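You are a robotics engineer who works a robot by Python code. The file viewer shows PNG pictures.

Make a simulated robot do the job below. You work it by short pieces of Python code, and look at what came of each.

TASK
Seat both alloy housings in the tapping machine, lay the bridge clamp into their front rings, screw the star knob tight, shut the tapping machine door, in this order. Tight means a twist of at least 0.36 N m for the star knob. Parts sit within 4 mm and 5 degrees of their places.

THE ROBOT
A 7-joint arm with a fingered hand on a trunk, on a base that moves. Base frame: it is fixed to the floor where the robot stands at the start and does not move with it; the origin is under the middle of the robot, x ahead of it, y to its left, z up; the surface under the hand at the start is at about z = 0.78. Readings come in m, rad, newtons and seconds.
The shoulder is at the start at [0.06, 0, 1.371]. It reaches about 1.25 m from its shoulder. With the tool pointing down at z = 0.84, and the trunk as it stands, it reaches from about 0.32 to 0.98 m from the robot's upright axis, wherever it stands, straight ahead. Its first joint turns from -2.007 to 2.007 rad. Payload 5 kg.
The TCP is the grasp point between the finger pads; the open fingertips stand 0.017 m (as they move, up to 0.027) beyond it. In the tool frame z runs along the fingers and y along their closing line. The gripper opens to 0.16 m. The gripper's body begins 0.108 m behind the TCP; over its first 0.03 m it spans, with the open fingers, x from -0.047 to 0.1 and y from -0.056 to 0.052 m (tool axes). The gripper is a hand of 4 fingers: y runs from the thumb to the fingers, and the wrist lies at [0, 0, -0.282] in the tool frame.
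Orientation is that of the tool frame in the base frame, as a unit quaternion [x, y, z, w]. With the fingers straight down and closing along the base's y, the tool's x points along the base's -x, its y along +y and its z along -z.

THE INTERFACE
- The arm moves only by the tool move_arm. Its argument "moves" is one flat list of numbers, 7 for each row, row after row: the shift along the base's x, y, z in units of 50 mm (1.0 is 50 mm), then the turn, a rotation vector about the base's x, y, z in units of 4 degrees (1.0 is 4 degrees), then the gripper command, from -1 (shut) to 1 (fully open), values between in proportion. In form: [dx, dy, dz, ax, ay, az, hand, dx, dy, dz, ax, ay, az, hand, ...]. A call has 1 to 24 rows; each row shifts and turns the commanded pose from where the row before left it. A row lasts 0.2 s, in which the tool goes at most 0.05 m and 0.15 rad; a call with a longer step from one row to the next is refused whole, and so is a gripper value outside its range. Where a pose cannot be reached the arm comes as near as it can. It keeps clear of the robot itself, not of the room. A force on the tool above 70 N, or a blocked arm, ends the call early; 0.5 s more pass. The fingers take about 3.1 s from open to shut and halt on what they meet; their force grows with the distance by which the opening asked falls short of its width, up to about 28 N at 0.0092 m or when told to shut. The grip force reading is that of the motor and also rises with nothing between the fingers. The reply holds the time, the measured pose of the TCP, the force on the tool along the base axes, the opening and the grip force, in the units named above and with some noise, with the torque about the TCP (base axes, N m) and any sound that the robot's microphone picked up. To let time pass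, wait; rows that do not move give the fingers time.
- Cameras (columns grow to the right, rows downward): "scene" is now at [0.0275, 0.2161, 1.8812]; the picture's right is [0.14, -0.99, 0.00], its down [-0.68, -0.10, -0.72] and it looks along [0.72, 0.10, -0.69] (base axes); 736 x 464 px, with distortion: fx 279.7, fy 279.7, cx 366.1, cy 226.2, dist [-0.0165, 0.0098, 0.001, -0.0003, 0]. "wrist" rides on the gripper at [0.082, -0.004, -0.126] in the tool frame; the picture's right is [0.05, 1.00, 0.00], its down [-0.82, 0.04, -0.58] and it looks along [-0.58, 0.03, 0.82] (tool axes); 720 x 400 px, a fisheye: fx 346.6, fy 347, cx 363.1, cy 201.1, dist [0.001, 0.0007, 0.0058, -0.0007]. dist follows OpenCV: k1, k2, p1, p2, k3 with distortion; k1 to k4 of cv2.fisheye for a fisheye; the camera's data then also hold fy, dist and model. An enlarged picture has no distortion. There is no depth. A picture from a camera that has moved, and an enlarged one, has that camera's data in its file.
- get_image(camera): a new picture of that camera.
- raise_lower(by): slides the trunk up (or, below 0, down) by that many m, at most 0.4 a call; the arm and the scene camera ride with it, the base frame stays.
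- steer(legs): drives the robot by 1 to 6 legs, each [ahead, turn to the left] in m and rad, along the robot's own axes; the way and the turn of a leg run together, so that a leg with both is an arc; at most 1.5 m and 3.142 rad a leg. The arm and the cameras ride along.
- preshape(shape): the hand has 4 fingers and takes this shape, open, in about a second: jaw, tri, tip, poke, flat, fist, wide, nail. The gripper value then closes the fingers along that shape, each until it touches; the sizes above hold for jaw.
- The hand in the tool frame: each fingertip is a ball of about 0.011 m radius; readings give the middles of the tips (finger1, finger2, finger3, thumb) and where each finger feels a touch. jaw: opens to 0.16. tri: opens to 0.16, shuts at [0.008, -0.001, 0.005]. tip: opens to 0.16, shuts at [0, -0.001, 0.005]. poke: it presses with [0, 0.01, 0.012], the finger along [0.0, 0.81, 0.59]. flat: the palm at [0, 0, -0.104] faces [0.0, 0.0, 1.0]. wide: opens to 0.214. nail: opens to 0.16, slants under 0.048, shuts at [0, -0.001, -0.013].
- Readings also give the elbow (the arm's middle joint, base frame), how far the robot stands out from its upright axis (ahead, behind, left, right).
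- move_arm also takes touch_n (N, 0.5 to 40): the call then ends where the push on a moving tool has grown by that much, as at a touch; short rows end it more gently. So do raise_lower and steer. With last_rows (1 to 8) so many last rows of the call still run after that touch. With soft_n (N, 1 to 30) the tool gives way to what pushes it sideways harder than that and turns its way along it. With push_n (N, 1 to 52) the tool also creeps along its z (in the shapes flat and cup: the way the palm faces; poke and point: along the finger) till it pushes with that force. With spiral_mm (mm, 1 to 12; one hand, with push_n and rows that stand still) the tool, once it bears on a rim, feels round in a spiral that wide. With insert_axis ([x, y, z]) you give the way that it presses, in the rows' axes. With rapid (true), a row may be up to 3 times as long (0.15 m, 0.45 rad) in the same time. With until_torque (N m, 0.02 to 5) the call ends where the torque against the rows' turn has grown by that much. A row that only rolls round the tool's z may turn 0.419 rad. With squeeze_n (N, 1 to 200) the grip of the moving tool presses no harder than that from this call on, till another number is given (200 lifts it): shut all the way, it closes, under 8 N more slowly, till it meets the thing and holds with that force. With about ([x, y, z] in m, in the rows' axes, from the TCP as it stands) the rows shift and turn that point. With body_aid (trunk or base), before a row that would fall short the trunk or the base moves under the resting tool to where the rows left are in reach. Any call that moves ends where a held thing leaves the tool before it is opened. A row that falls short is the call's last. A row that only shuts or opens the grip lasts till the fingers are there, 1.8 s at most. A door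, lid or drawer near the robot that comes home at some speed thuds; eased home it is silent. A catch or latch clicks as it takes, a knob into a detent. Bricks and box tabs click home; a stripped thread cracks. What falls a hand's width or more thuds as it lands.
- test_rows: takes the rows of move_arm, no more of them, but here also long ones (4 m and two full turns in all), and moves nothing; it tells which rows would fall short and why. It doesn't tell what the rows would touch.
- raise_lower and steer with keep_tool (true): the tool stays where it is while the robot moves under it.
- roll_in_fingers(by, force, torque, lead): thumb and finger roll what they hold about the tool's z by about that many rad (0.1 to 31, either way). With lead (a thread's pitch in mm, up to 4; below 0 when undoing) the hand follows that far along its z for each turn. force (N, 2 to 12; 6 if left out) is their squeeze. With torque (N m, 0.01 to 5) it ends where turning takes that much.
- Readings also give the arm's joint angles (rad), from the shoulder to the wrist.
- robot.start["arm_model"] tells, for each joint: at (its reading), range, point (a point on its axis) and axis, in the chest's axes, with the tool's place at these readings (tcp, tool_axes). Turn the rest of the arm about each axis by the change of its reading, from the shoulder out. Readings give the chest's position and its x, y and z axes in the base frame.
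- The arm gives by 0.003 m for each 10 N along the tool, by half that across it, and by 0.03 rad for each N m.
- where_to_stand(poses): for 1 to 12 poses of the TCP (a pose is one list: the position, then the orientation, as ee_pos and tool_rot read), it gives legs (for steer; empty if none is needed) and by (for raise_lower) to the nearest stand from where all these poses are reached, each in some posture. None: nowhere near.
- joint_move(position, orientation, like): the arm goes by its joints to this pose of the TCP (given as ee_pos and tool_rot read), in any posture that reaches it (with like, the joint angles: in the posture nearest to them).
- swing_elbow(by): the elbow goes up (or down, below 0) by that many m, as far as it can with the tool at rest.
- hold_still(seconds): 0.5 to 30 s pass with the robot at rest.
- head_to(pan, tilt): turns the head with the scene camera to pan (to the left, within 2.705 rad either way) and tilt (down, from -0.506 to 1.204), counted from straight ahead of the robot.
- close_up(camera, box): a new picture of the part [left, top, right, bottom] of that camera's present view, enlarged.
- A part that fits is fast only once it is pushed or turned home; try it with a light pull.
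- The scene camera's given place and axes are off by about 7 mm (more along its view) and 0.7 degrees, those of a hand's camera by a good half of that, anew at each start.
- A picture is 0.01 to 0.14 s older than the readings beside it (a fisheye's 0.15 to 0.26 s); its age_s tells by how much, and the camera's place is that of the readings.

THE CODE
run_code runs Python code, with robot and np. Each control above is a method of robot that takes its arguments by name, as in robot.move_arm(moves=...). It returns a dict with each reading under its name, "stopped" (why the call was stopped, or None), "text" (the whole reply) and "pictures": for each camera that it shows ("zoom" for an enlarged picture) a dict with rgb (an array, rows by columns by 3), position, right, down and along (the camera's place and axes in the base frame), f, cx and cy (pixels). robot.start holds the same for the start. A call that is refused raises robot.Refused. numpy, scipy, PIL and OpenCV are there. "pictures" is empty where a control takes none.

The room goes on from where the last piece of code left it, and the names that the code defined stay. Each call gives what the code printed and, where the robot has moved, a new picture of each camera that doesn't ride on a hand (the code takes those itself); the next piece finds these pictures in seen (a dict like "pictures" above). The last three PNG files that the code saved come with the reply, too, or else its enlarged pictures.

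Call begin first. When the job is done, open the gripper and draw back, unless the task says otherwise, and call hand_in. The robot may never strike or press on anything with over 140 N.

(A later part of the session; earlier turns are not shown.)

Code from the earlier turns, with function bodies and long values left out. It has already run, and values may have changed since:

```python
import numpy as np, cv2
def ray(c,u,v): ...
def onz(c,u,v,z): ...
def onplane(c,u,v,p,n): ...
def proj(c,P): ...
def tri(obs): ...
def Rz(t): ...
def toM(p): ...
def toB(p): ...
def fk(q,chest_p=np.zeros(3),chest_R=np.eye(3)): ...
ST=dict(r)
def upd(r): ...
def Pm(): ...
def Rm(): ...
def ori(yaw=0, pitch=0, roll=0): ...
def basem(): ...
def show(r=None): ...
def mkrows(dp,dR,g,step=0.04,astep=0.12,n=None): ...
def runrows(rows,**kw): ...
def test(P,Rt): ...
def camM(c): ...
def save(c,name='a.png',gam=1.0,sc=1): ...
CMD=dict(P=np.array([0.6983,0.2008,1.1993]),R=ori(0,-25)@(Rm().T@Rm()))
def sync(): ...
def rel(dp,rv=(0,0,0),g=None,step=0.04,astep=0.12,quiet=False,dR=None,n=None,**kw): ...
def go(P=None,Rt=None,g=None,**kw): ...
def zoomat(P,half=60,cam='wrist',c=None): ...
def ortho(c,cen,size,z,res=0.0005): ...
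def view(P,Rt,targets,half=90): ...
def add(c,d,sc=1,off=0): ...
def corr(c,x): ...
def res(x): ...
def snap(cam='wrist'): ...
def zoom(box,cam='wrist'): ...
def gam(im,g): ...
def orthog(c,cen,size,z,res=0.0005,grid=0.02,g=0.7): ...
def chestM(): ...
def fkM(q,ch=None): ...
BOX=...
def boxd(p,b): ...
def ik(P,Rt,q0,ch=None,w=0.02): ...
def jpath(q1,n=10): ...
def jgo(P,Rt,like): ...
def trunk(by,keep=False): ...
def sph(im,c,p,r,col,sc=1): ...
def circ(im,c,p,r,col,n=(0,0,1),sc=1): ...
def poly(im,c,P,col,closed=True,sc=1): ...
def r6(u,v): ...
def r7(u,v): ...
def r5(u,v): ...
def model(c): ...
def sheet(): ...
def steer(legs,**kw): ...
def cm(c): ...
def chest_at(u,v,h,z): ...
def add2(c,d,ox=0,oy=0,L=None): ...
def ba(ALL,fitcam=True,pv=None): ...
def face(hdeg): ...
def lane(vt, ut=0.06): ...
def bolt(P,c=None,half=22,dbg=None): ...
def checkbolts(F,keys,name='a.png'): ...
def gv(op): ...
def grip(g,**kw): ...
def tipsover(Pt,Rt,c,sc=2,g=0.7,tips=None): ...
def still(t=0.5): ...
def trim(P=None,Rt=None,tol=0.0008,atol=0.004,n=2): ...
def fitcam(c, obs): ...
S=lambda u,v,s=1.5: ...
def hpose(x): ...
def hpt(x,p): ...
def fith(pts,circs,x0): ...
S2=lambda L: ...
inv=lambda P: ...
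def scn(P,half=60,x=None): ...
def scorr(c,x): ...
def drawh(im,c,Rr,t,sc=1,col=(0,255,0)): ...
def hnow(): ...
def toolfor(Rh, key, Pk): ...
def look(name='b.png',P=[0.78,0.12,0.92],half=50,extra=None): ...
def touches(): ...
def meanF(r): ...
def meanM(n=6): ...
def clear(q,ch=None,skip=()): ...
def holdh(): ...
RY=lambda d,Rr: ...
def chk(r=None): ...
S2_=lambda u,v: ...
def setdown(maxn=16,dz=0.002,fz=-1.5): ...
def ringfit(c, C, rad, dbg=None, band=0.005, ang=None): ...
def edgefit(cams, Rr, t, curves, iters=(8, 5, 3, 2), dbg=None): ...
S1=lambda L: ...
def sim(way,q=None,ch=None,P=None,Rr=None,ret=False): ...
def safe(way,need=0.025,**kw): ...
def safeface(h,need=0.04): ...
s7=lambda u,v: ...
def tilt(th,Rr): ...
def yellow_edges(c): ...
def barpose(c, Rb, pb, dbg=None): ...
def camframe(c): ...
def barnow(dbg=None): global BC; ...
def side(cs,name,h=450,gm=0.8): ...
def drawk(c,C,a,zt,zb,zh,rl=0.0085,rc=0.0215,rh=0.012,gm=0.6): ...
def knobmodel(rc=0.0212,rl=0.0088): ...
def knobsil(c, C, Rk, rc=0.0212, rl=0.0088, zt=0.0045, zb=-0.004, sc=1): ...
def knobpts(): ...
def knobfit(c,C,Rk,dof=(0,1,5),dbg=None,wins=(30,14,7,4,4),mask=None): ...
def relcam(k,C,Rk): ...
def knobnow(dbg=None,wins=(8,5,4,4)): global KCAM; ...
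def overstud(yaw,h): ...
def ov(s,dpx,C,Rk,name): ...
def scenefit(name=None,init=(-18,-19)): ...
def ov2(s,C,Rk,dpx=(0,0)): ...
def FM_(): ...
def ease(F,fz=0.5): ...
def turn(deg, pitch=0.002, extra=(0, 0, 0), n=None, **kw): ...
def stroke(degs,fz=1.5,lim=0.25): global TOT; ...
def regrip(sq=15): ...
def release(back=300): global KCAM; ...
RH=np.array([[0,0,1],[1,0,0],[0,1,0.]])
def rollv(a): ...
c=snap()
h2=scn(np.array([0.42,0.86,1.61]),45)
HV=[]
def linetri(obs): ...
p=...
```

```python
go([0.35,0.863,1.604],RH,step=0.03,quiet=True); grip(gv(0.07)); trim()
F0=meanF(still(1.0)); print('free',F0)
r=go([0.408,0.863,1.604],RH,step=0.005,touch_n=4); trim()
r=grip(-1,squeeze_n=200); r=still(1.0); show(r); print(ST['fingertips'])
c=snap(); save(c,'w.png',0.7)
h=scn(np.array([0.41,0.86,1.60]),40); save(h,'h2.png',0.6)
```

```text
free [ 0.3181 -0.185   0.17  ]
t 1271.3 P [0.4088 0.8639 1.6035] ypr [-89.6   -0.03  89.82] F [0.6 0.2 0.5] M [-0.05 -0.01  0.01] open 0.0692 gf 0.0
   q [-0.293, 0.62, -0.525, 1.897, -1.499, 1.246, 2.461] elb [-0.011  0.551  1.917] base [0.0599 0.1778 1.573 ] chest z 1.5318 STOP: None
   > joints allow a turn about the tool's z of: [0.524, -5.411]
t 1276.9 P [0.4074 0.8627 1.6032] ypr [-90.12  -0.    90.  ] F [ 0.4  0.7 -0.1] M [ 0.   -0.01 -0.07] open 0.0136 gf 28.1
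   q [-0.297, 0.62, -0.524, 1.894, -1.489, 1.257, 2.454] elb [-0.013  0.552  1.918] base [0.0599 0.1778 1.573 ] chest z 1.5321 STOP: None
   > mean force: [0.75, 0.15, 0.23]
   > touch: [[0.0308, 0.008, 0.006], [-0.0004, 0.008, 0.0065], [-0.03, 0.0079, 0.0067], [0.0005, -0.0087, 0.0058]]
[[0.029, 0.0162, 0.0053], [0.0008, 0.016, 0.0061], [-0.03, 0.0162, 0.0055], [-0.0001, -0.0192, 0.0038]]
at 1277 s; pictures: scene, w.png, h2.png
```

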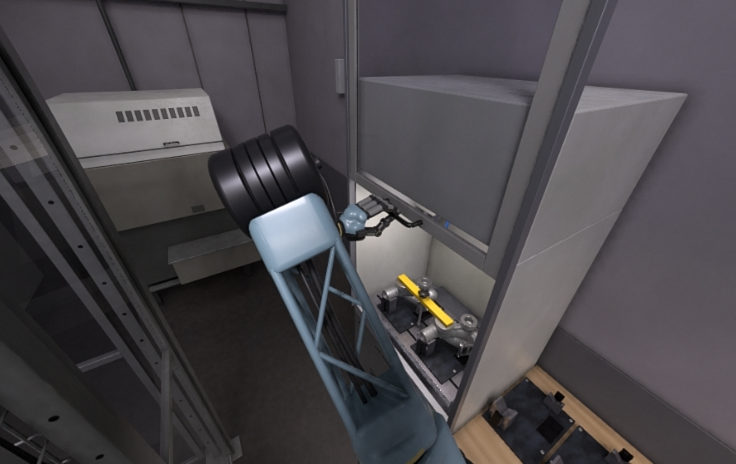

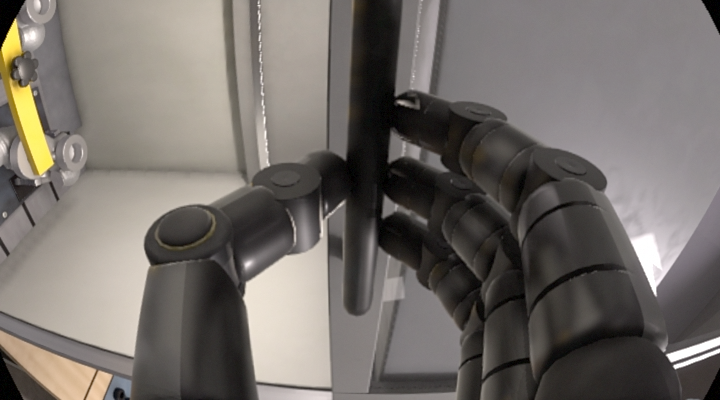

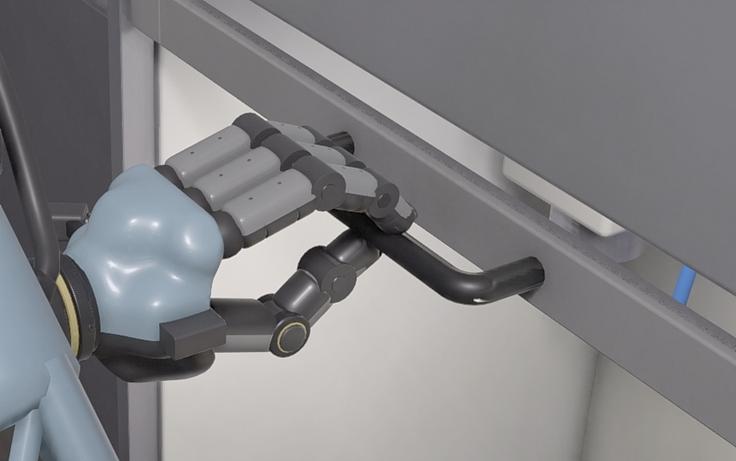

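```python
for i in range(6):
    r=rel([0,0,-0.003],quiet=True);F,M=FM_();print(Pm(),F.round(1),M.round(2),ST['opening'],r.get('stopped') or '')
    if abs(F[2])>22: break
print(ST['touch'])
```

```text
[0.4074 0.8627 1.6027] [0.5 0.3 7.9] [-0.06 -0.09 -0.06] 0.013 
[0.4076 0.8619 1.6002] [0.5 0.8 7.8] [-0.1  -0.1  -0.06] 0.0131 
[0.4073 0.8627 1.597 ] [1.5 0.  7.7] [-0.04 -0.07 -0.02] 0.013 
[0.4074 0.8625 1.594 ] [0.9 0.5 7.7] [-0.02 -0.06 -0.07] 0.0134 
[0.4074 0.8634 1.5896] [0.6 0.6 7.8] [-0.02 -0.06 -0.13] 0.0134 
[0.4071 0.863  1.5862] [0.6 0.5 8.5] [-0.06 -0.06 -0.09] 0.0134 
[[0.0301, 0.0092, 0.0062], [-0.0002, 0.0088, 0.0064], [-0.0302, 0.0089, 0.0068], [0.0002, -0.0088, 0.0043]]
at 1285 s; pictures: scene
```

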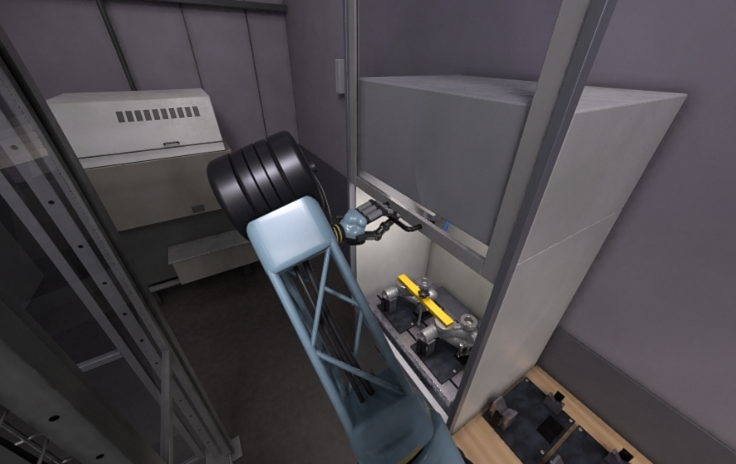

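```python
for by in (0.05,0.1,0.1,0.1,0.1,0.1,0.1):
    r=upd(robot.raise_lower(by=-by,touch_n=14)); st=r.get('stopped'); CMD['P']=CMD['P']-[0,0,by]
    F,M=FM_(); print(Pm(),F.round(1),M.round(2),ST['opening'],ST['chest position'][2],st or '',[None if t is None else t[2] for t in ST['touch']])
    if st or abs(F[0])>8 or abs(F[1])>8: sync(); break
c=snap(); save(c,'w.png',0.7)
```

```text
[0.4069 0.8623 1.5379] [0.5 1.3 8.8] [-0.05 -0.06 -0.07] 0.0135 1.4824  [0.0064, 0.0074, 0.0069, 0.0051]
[0.4062 0.8619 1.436 ] [0.3 1.1 7.1] [-0.03 -0.01 -0.01] 0.0131 1.3813  [0.0066, 0.0068, 0.0064, 0.0051]
[0.4071 0.8627 1.3369] [-0.1  1.1  8.9] [-0.05 -0.04  0.01] 0.0125 1.2835  [0.0061, 0.007, 0.0067, 0.0056]
[0.4067 0.8618 1.2374] [-1.4  1.7  8.5] [-0.08 -0.01  0.  ] 0.0123 1.1846  [0.0069, 0.0067, 0.0074, 0.0062]
[0.406  0.8635 1.1382] [-2.6 -0.6  9. ] [-0.08 -0.06  0.07] 0.0122 1.0844  [0.0072, 0.0071, 0.0071, 0.0062]
[0.4054 0.8631 1.0368] [-3.  -0.4  9.2] [-0.11 -0.09  0.02] 0.0123 0.982  [0.0066, 0.0068, 0.0074, 0.0062]
[0.4064 0.8631 0.9376] [-3.  -0.8  9.2] [-0.06 -0.06  0.02] 0.0122 0.8831  [0.0069, 0.0068, 0.0069, 0.0054]
at 1334 s; pictures: scene, w.png
```

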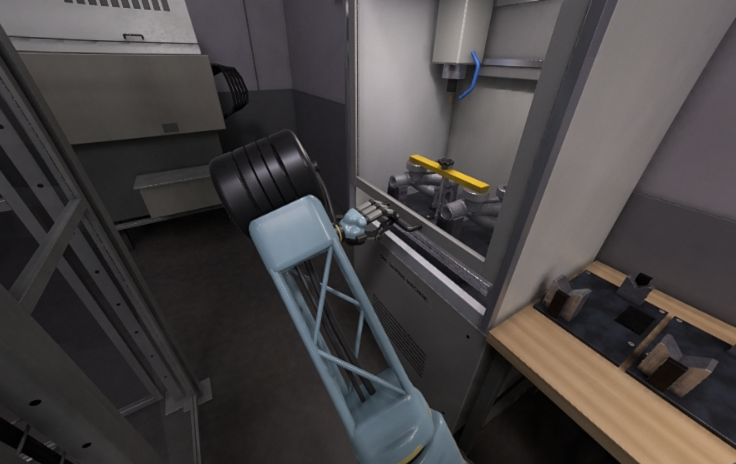

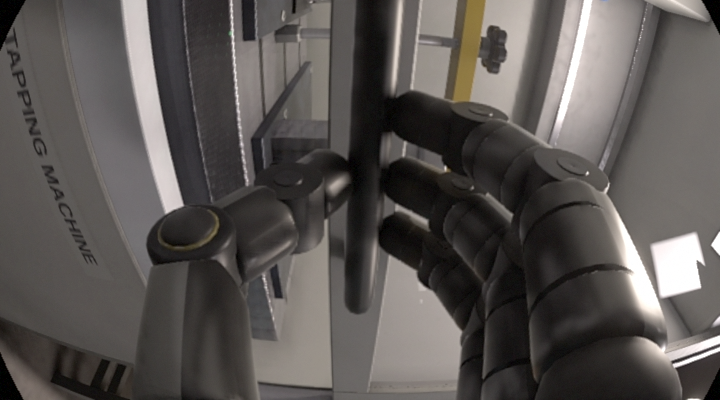

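```python
r=upd(robot.raise_lower(by=-0.08,touch_n=12)); st=r.get('stopped'); CMD['P']=CMD['P']-[0,0,0.08]
F,M=FM_(); print(Pm(),F.round(1),st)
if st: sync()
else:
    rel([-0.0007,0,0],quiet=True)
    for i in range(20):
        r=rel([0,0,-0.004],step=0.002,quiet=True);txt=r['text'];F,M=FM_();print(Pm(),F.round(1),ST['opening'],r.get('stopped') or '',[l for l in txt.split('\n') if 'sound' in l.lower() or 'heard' in l.lower()])
        if F[2]>14 or r.get('stopped'): break
c=snap(); save(c,'w.png',0.7)
h=scn(np.array([0.46,0.65,0.81]),70); save(h,'h2.png',0.6)
```

```text
[0.4059 0.8628 0.8577] [-2.9 -0.9  9. ] None
[0.4057 0.8622 0.8543] [0.5 0.9 9.1] 0.0127  []
[0.407  0.8622 0.8495] [0.2 1.1 9.6] 0.0127  []
[0.406  0.8635 0.8451] [-1.8  1.3  8.8] 0.0127  []
[0.4056 0.8624 0.8423] [-1.8  2.4  9.3] 0.0127  []
[0.405  0.8628 0.8379] [-3.1 -0.5  8.7] 0.0127  []
[0.4055 0.8621 0.8334] [-2.1 -1.8  8.8] 0.013  []
[0.4055 0.8626 0.8299] [-0.6  1.   9.6] 0.0128  []
[0.4056 0.8626 0.8261] [-0.8  0.9  8.7] 0.0128  []
[0.4054 0.8625 0.8208] [-0.4  1.   9. ] 0.0128  []
[0.4046 0.8629 0.8163] [-1.   0.6  9.5] 0.0128  []
[0.4051 0.8628 0.814 ] [-2.3  2.2  9.2] 0.0128  []
[0.4057 0.8629 0.8084] [-2.3  2.1  9. ] 0.0128  []
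[0.4051 0.8632 0.8067] [-2.5  2.5  8.7] 0.0128  []
[0.4049 0.8629 0.803 ] [-1.   0.9 12.7] 0.0128  ['heard: thud']
[0.4053 0.8628 0.7995] [-3.   0.5 17.3] 0.0143  []
at 1364 s; pictures: scene, w.png, h2.png
```

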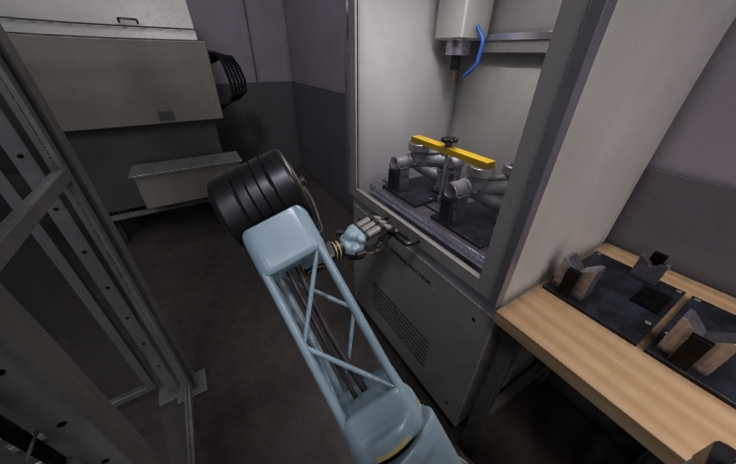

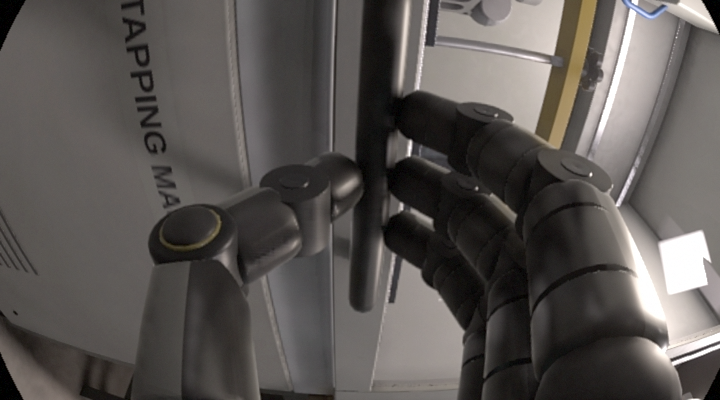

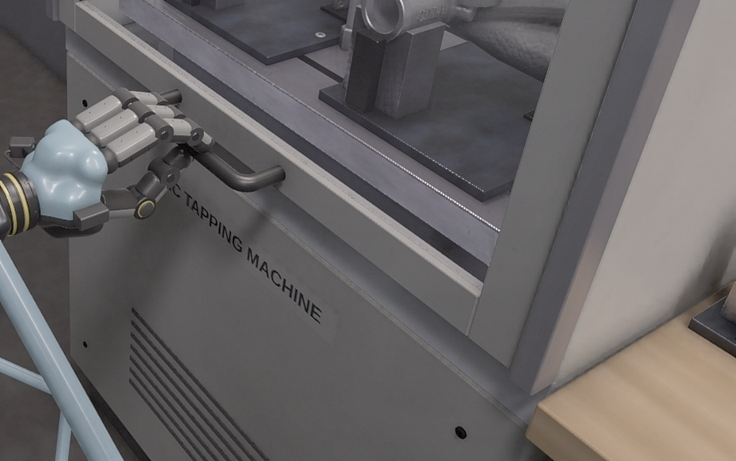

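```python
rel([0,0,0.003],quiet=True);F,M=FM_();print(Pm(),F.round(1))
grip(gv(0.08)); F,M=FM_();print(Pm(),F.round(1),ST['opening'])
sync(); r=go([0.33,0.863,0.803],RH,step=0.01,quiet=True); trim()
still(2.0)
HV2=[]
for dzz in (0.0,0.06):
    go([0.33,0.863,0.803+dzz],RH,step=0.03,quiet=True); trim(); still(0.5)
    z=zoomat(np.array([0.43,0.86,0.79]),90,'wrist'); HV2.append(z)
ims=[]
for z in HV2:
    im=gam(z['rgb'],0.7).copy()
    for uz,col in (((0.412,0.803),(255,0,0)),((0.4567,0.7818),(0,255,0))):
        poly(im,z,[[uz[0],v_,uz[1]] for v_ in (0.8,0.86,0.92)],col,False)
    ims.append(im)
save(np.hstack(ims),'a.png')
```

```text
[0.4053 0.8628 0.7998] [-3.9 -0.7  9.9]
[0.4046 0.8625 0.8004] [-0.2  0.2  0. ] 0.079
at 1379 s; pictures: scene, a.png
```

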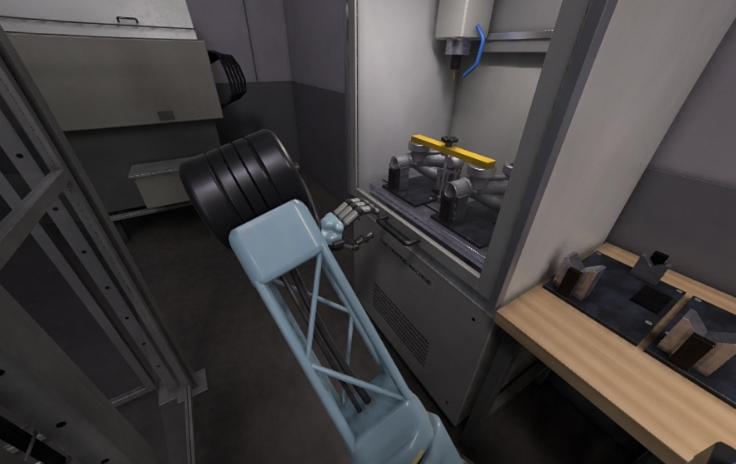

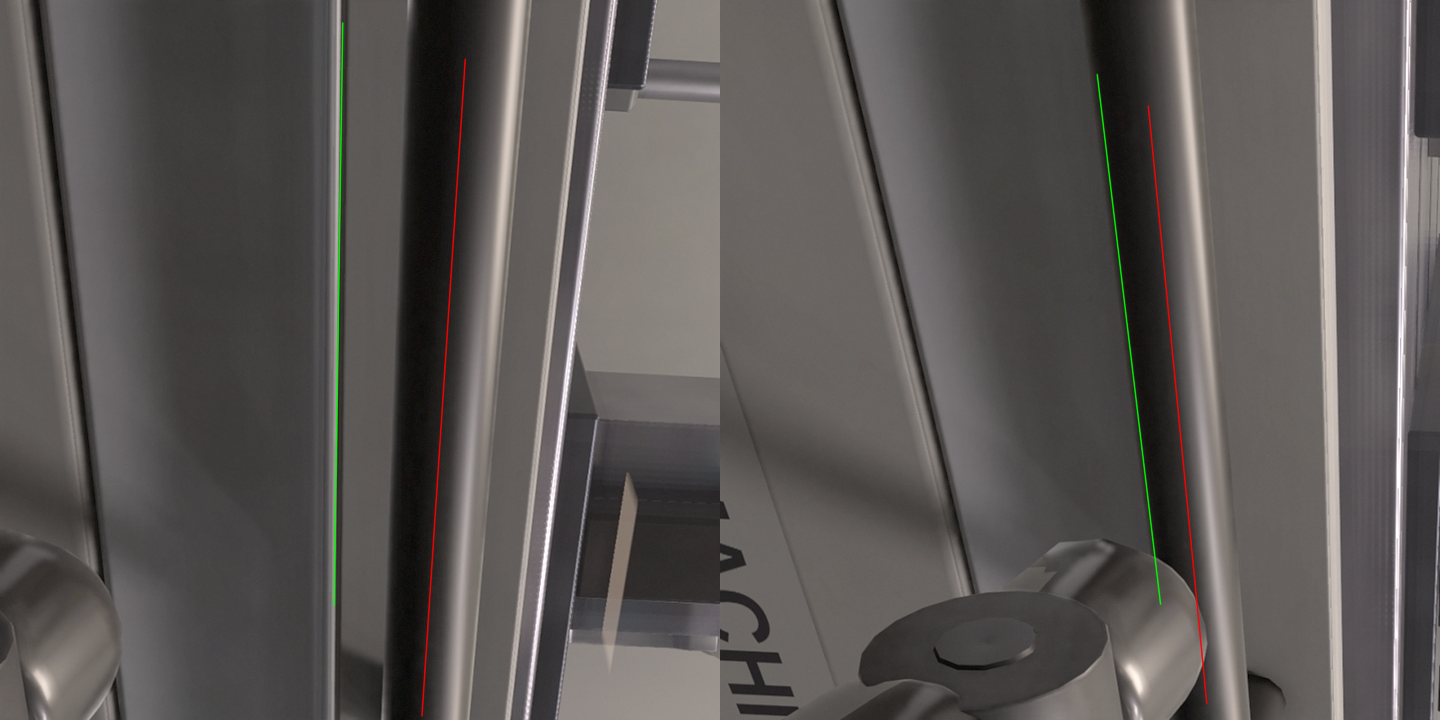

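```python
BOX['doorshut']=([0.452,0.47,0.78],[0.48,1.25,1.62]); BOX['handle']=([0.40,0.755,0.79],[0.46,0.965,0.815])
safe([([0.27,0.85,0.86],RH)],step=0.03)
trunk(0.35)
safe([([0.20,0.83,1.12],rollv(55)),([0.10,0.78,1.05],rollv(0))],step=0.03)
grip(1.0)
upd(robot.head_to(pan=-0.75,tilt=0.5)); still(1.0)
h=scn(np.array([0.62,0.86,1.0]),100); save(h,'h2.png',0.7)
upd(robot.head_to(pan=-1.55,tilt=0.7)); c=snap('scene'); save(c,'bench.png',0.9)
upd(robot.head_to(pan=-0.65,tilt=0.4)); print(Pm(),ST['opening'])
```

```text
[0.27 0.85 0.86] q [-0.46  0.61 -0.44  1.93 -1.35  1.44  2.47] elb [-0.06  0.53  1.19] clr 0.179 ('hand', 'handle') min|q6| 1.44 err 0.0
t 1379.7 P [0.2706 0.8522 0.86  ] ypr [-89.89   0.19  90.26] F [ 1.2 -0.1  0.7] M [-0.02  0.   -0.01] open 0.0791 gf 0.0
   q [-0.463, 0.611, -0.445, 1.93, -1.353, 1.431, 2.464] elb [-0.065  0.535  1.186] base [0.0599 0.1778 1.571 ] chest z 0.8031 STOP: None
   > joints allow a turn about the tool's z of: [0.349, -5.411]
t 1384.3 P [0.2701 0.8529 1.2095] ypr [-89.94   0.24  90.33] F [-0.3  1.3 -0.2] M [0.   0.05 0.04] open 0.0791 gf 0.0
   q [-0.456, 0.609, -0.436, 1.929, -1.353, 1.436, 2.464] elb [-0.065  0.534  1.541] base [0.0599 0.1778 1.573 ] chest z 1.1522 STOP: None
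[0.2  0.83 1.12] q [-0.36  0.45 -0.26  1.95 -0.95  1.15  2.28] elb [-0.02  0.48  1.58] clr 0.216 ('elbow', 'fence') min|q6| 1.15 err 0.0
[0.1  0.78 1.05] q [ 0.08  0.28  0.    2.06 -0.    0.8   1.5 ] elb [0.07 0.42 1.62] clr 0.267 ('elbow', 'fence') min|q6| 0.8 err 0.0
t 1388.1 P [0.0996 0.7822 1.0499] ypr [-89.82   0.04   0.25] F [-0.2  0.1  0. ] M [-0.01  0.03 -0.03] open 0.0792 gf 0.0
   q [0.061, 0.286, -0.016, 2.049, -0.002, 0.808, 1.494] elb [0.069 0.422 1.617] base [0.0599 0.1778 1.573 ] chest z 1.1518 STOP: None
   > joints allow a turn about the tool's z of: [2.443, -5.585]
[0.1    0.7821 1.0497] 0.1594
at 1395 s; pictures: scene, h2.png, bench.png
```

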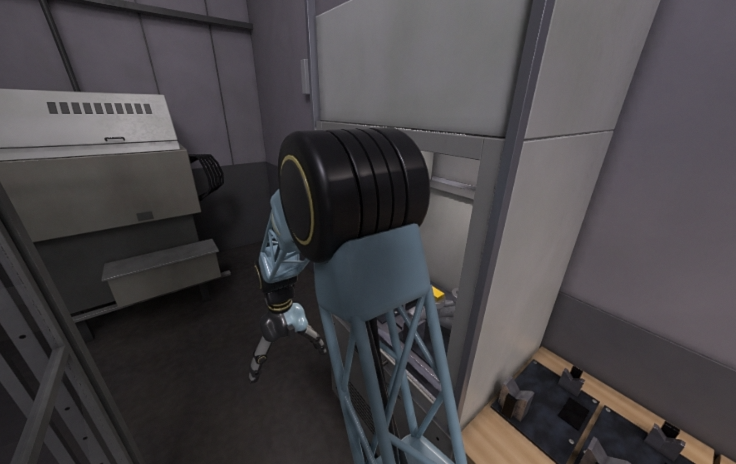

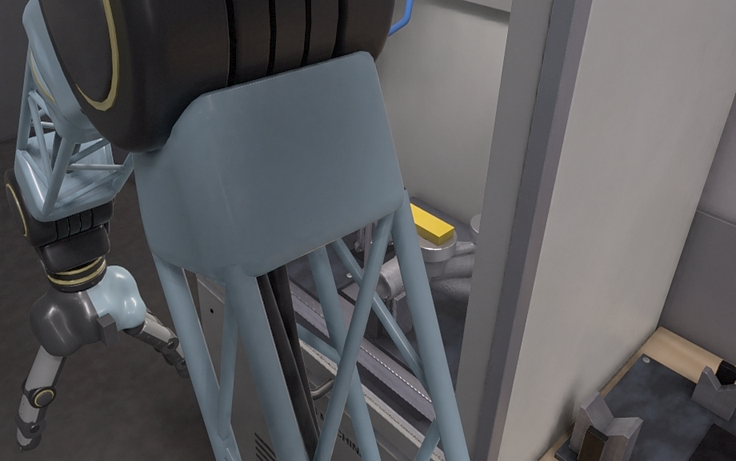

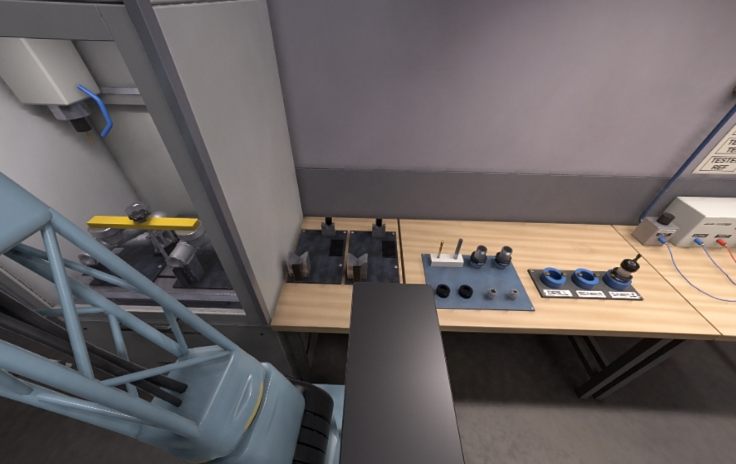

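Request:
hand_in()

```text
Handed in.
```

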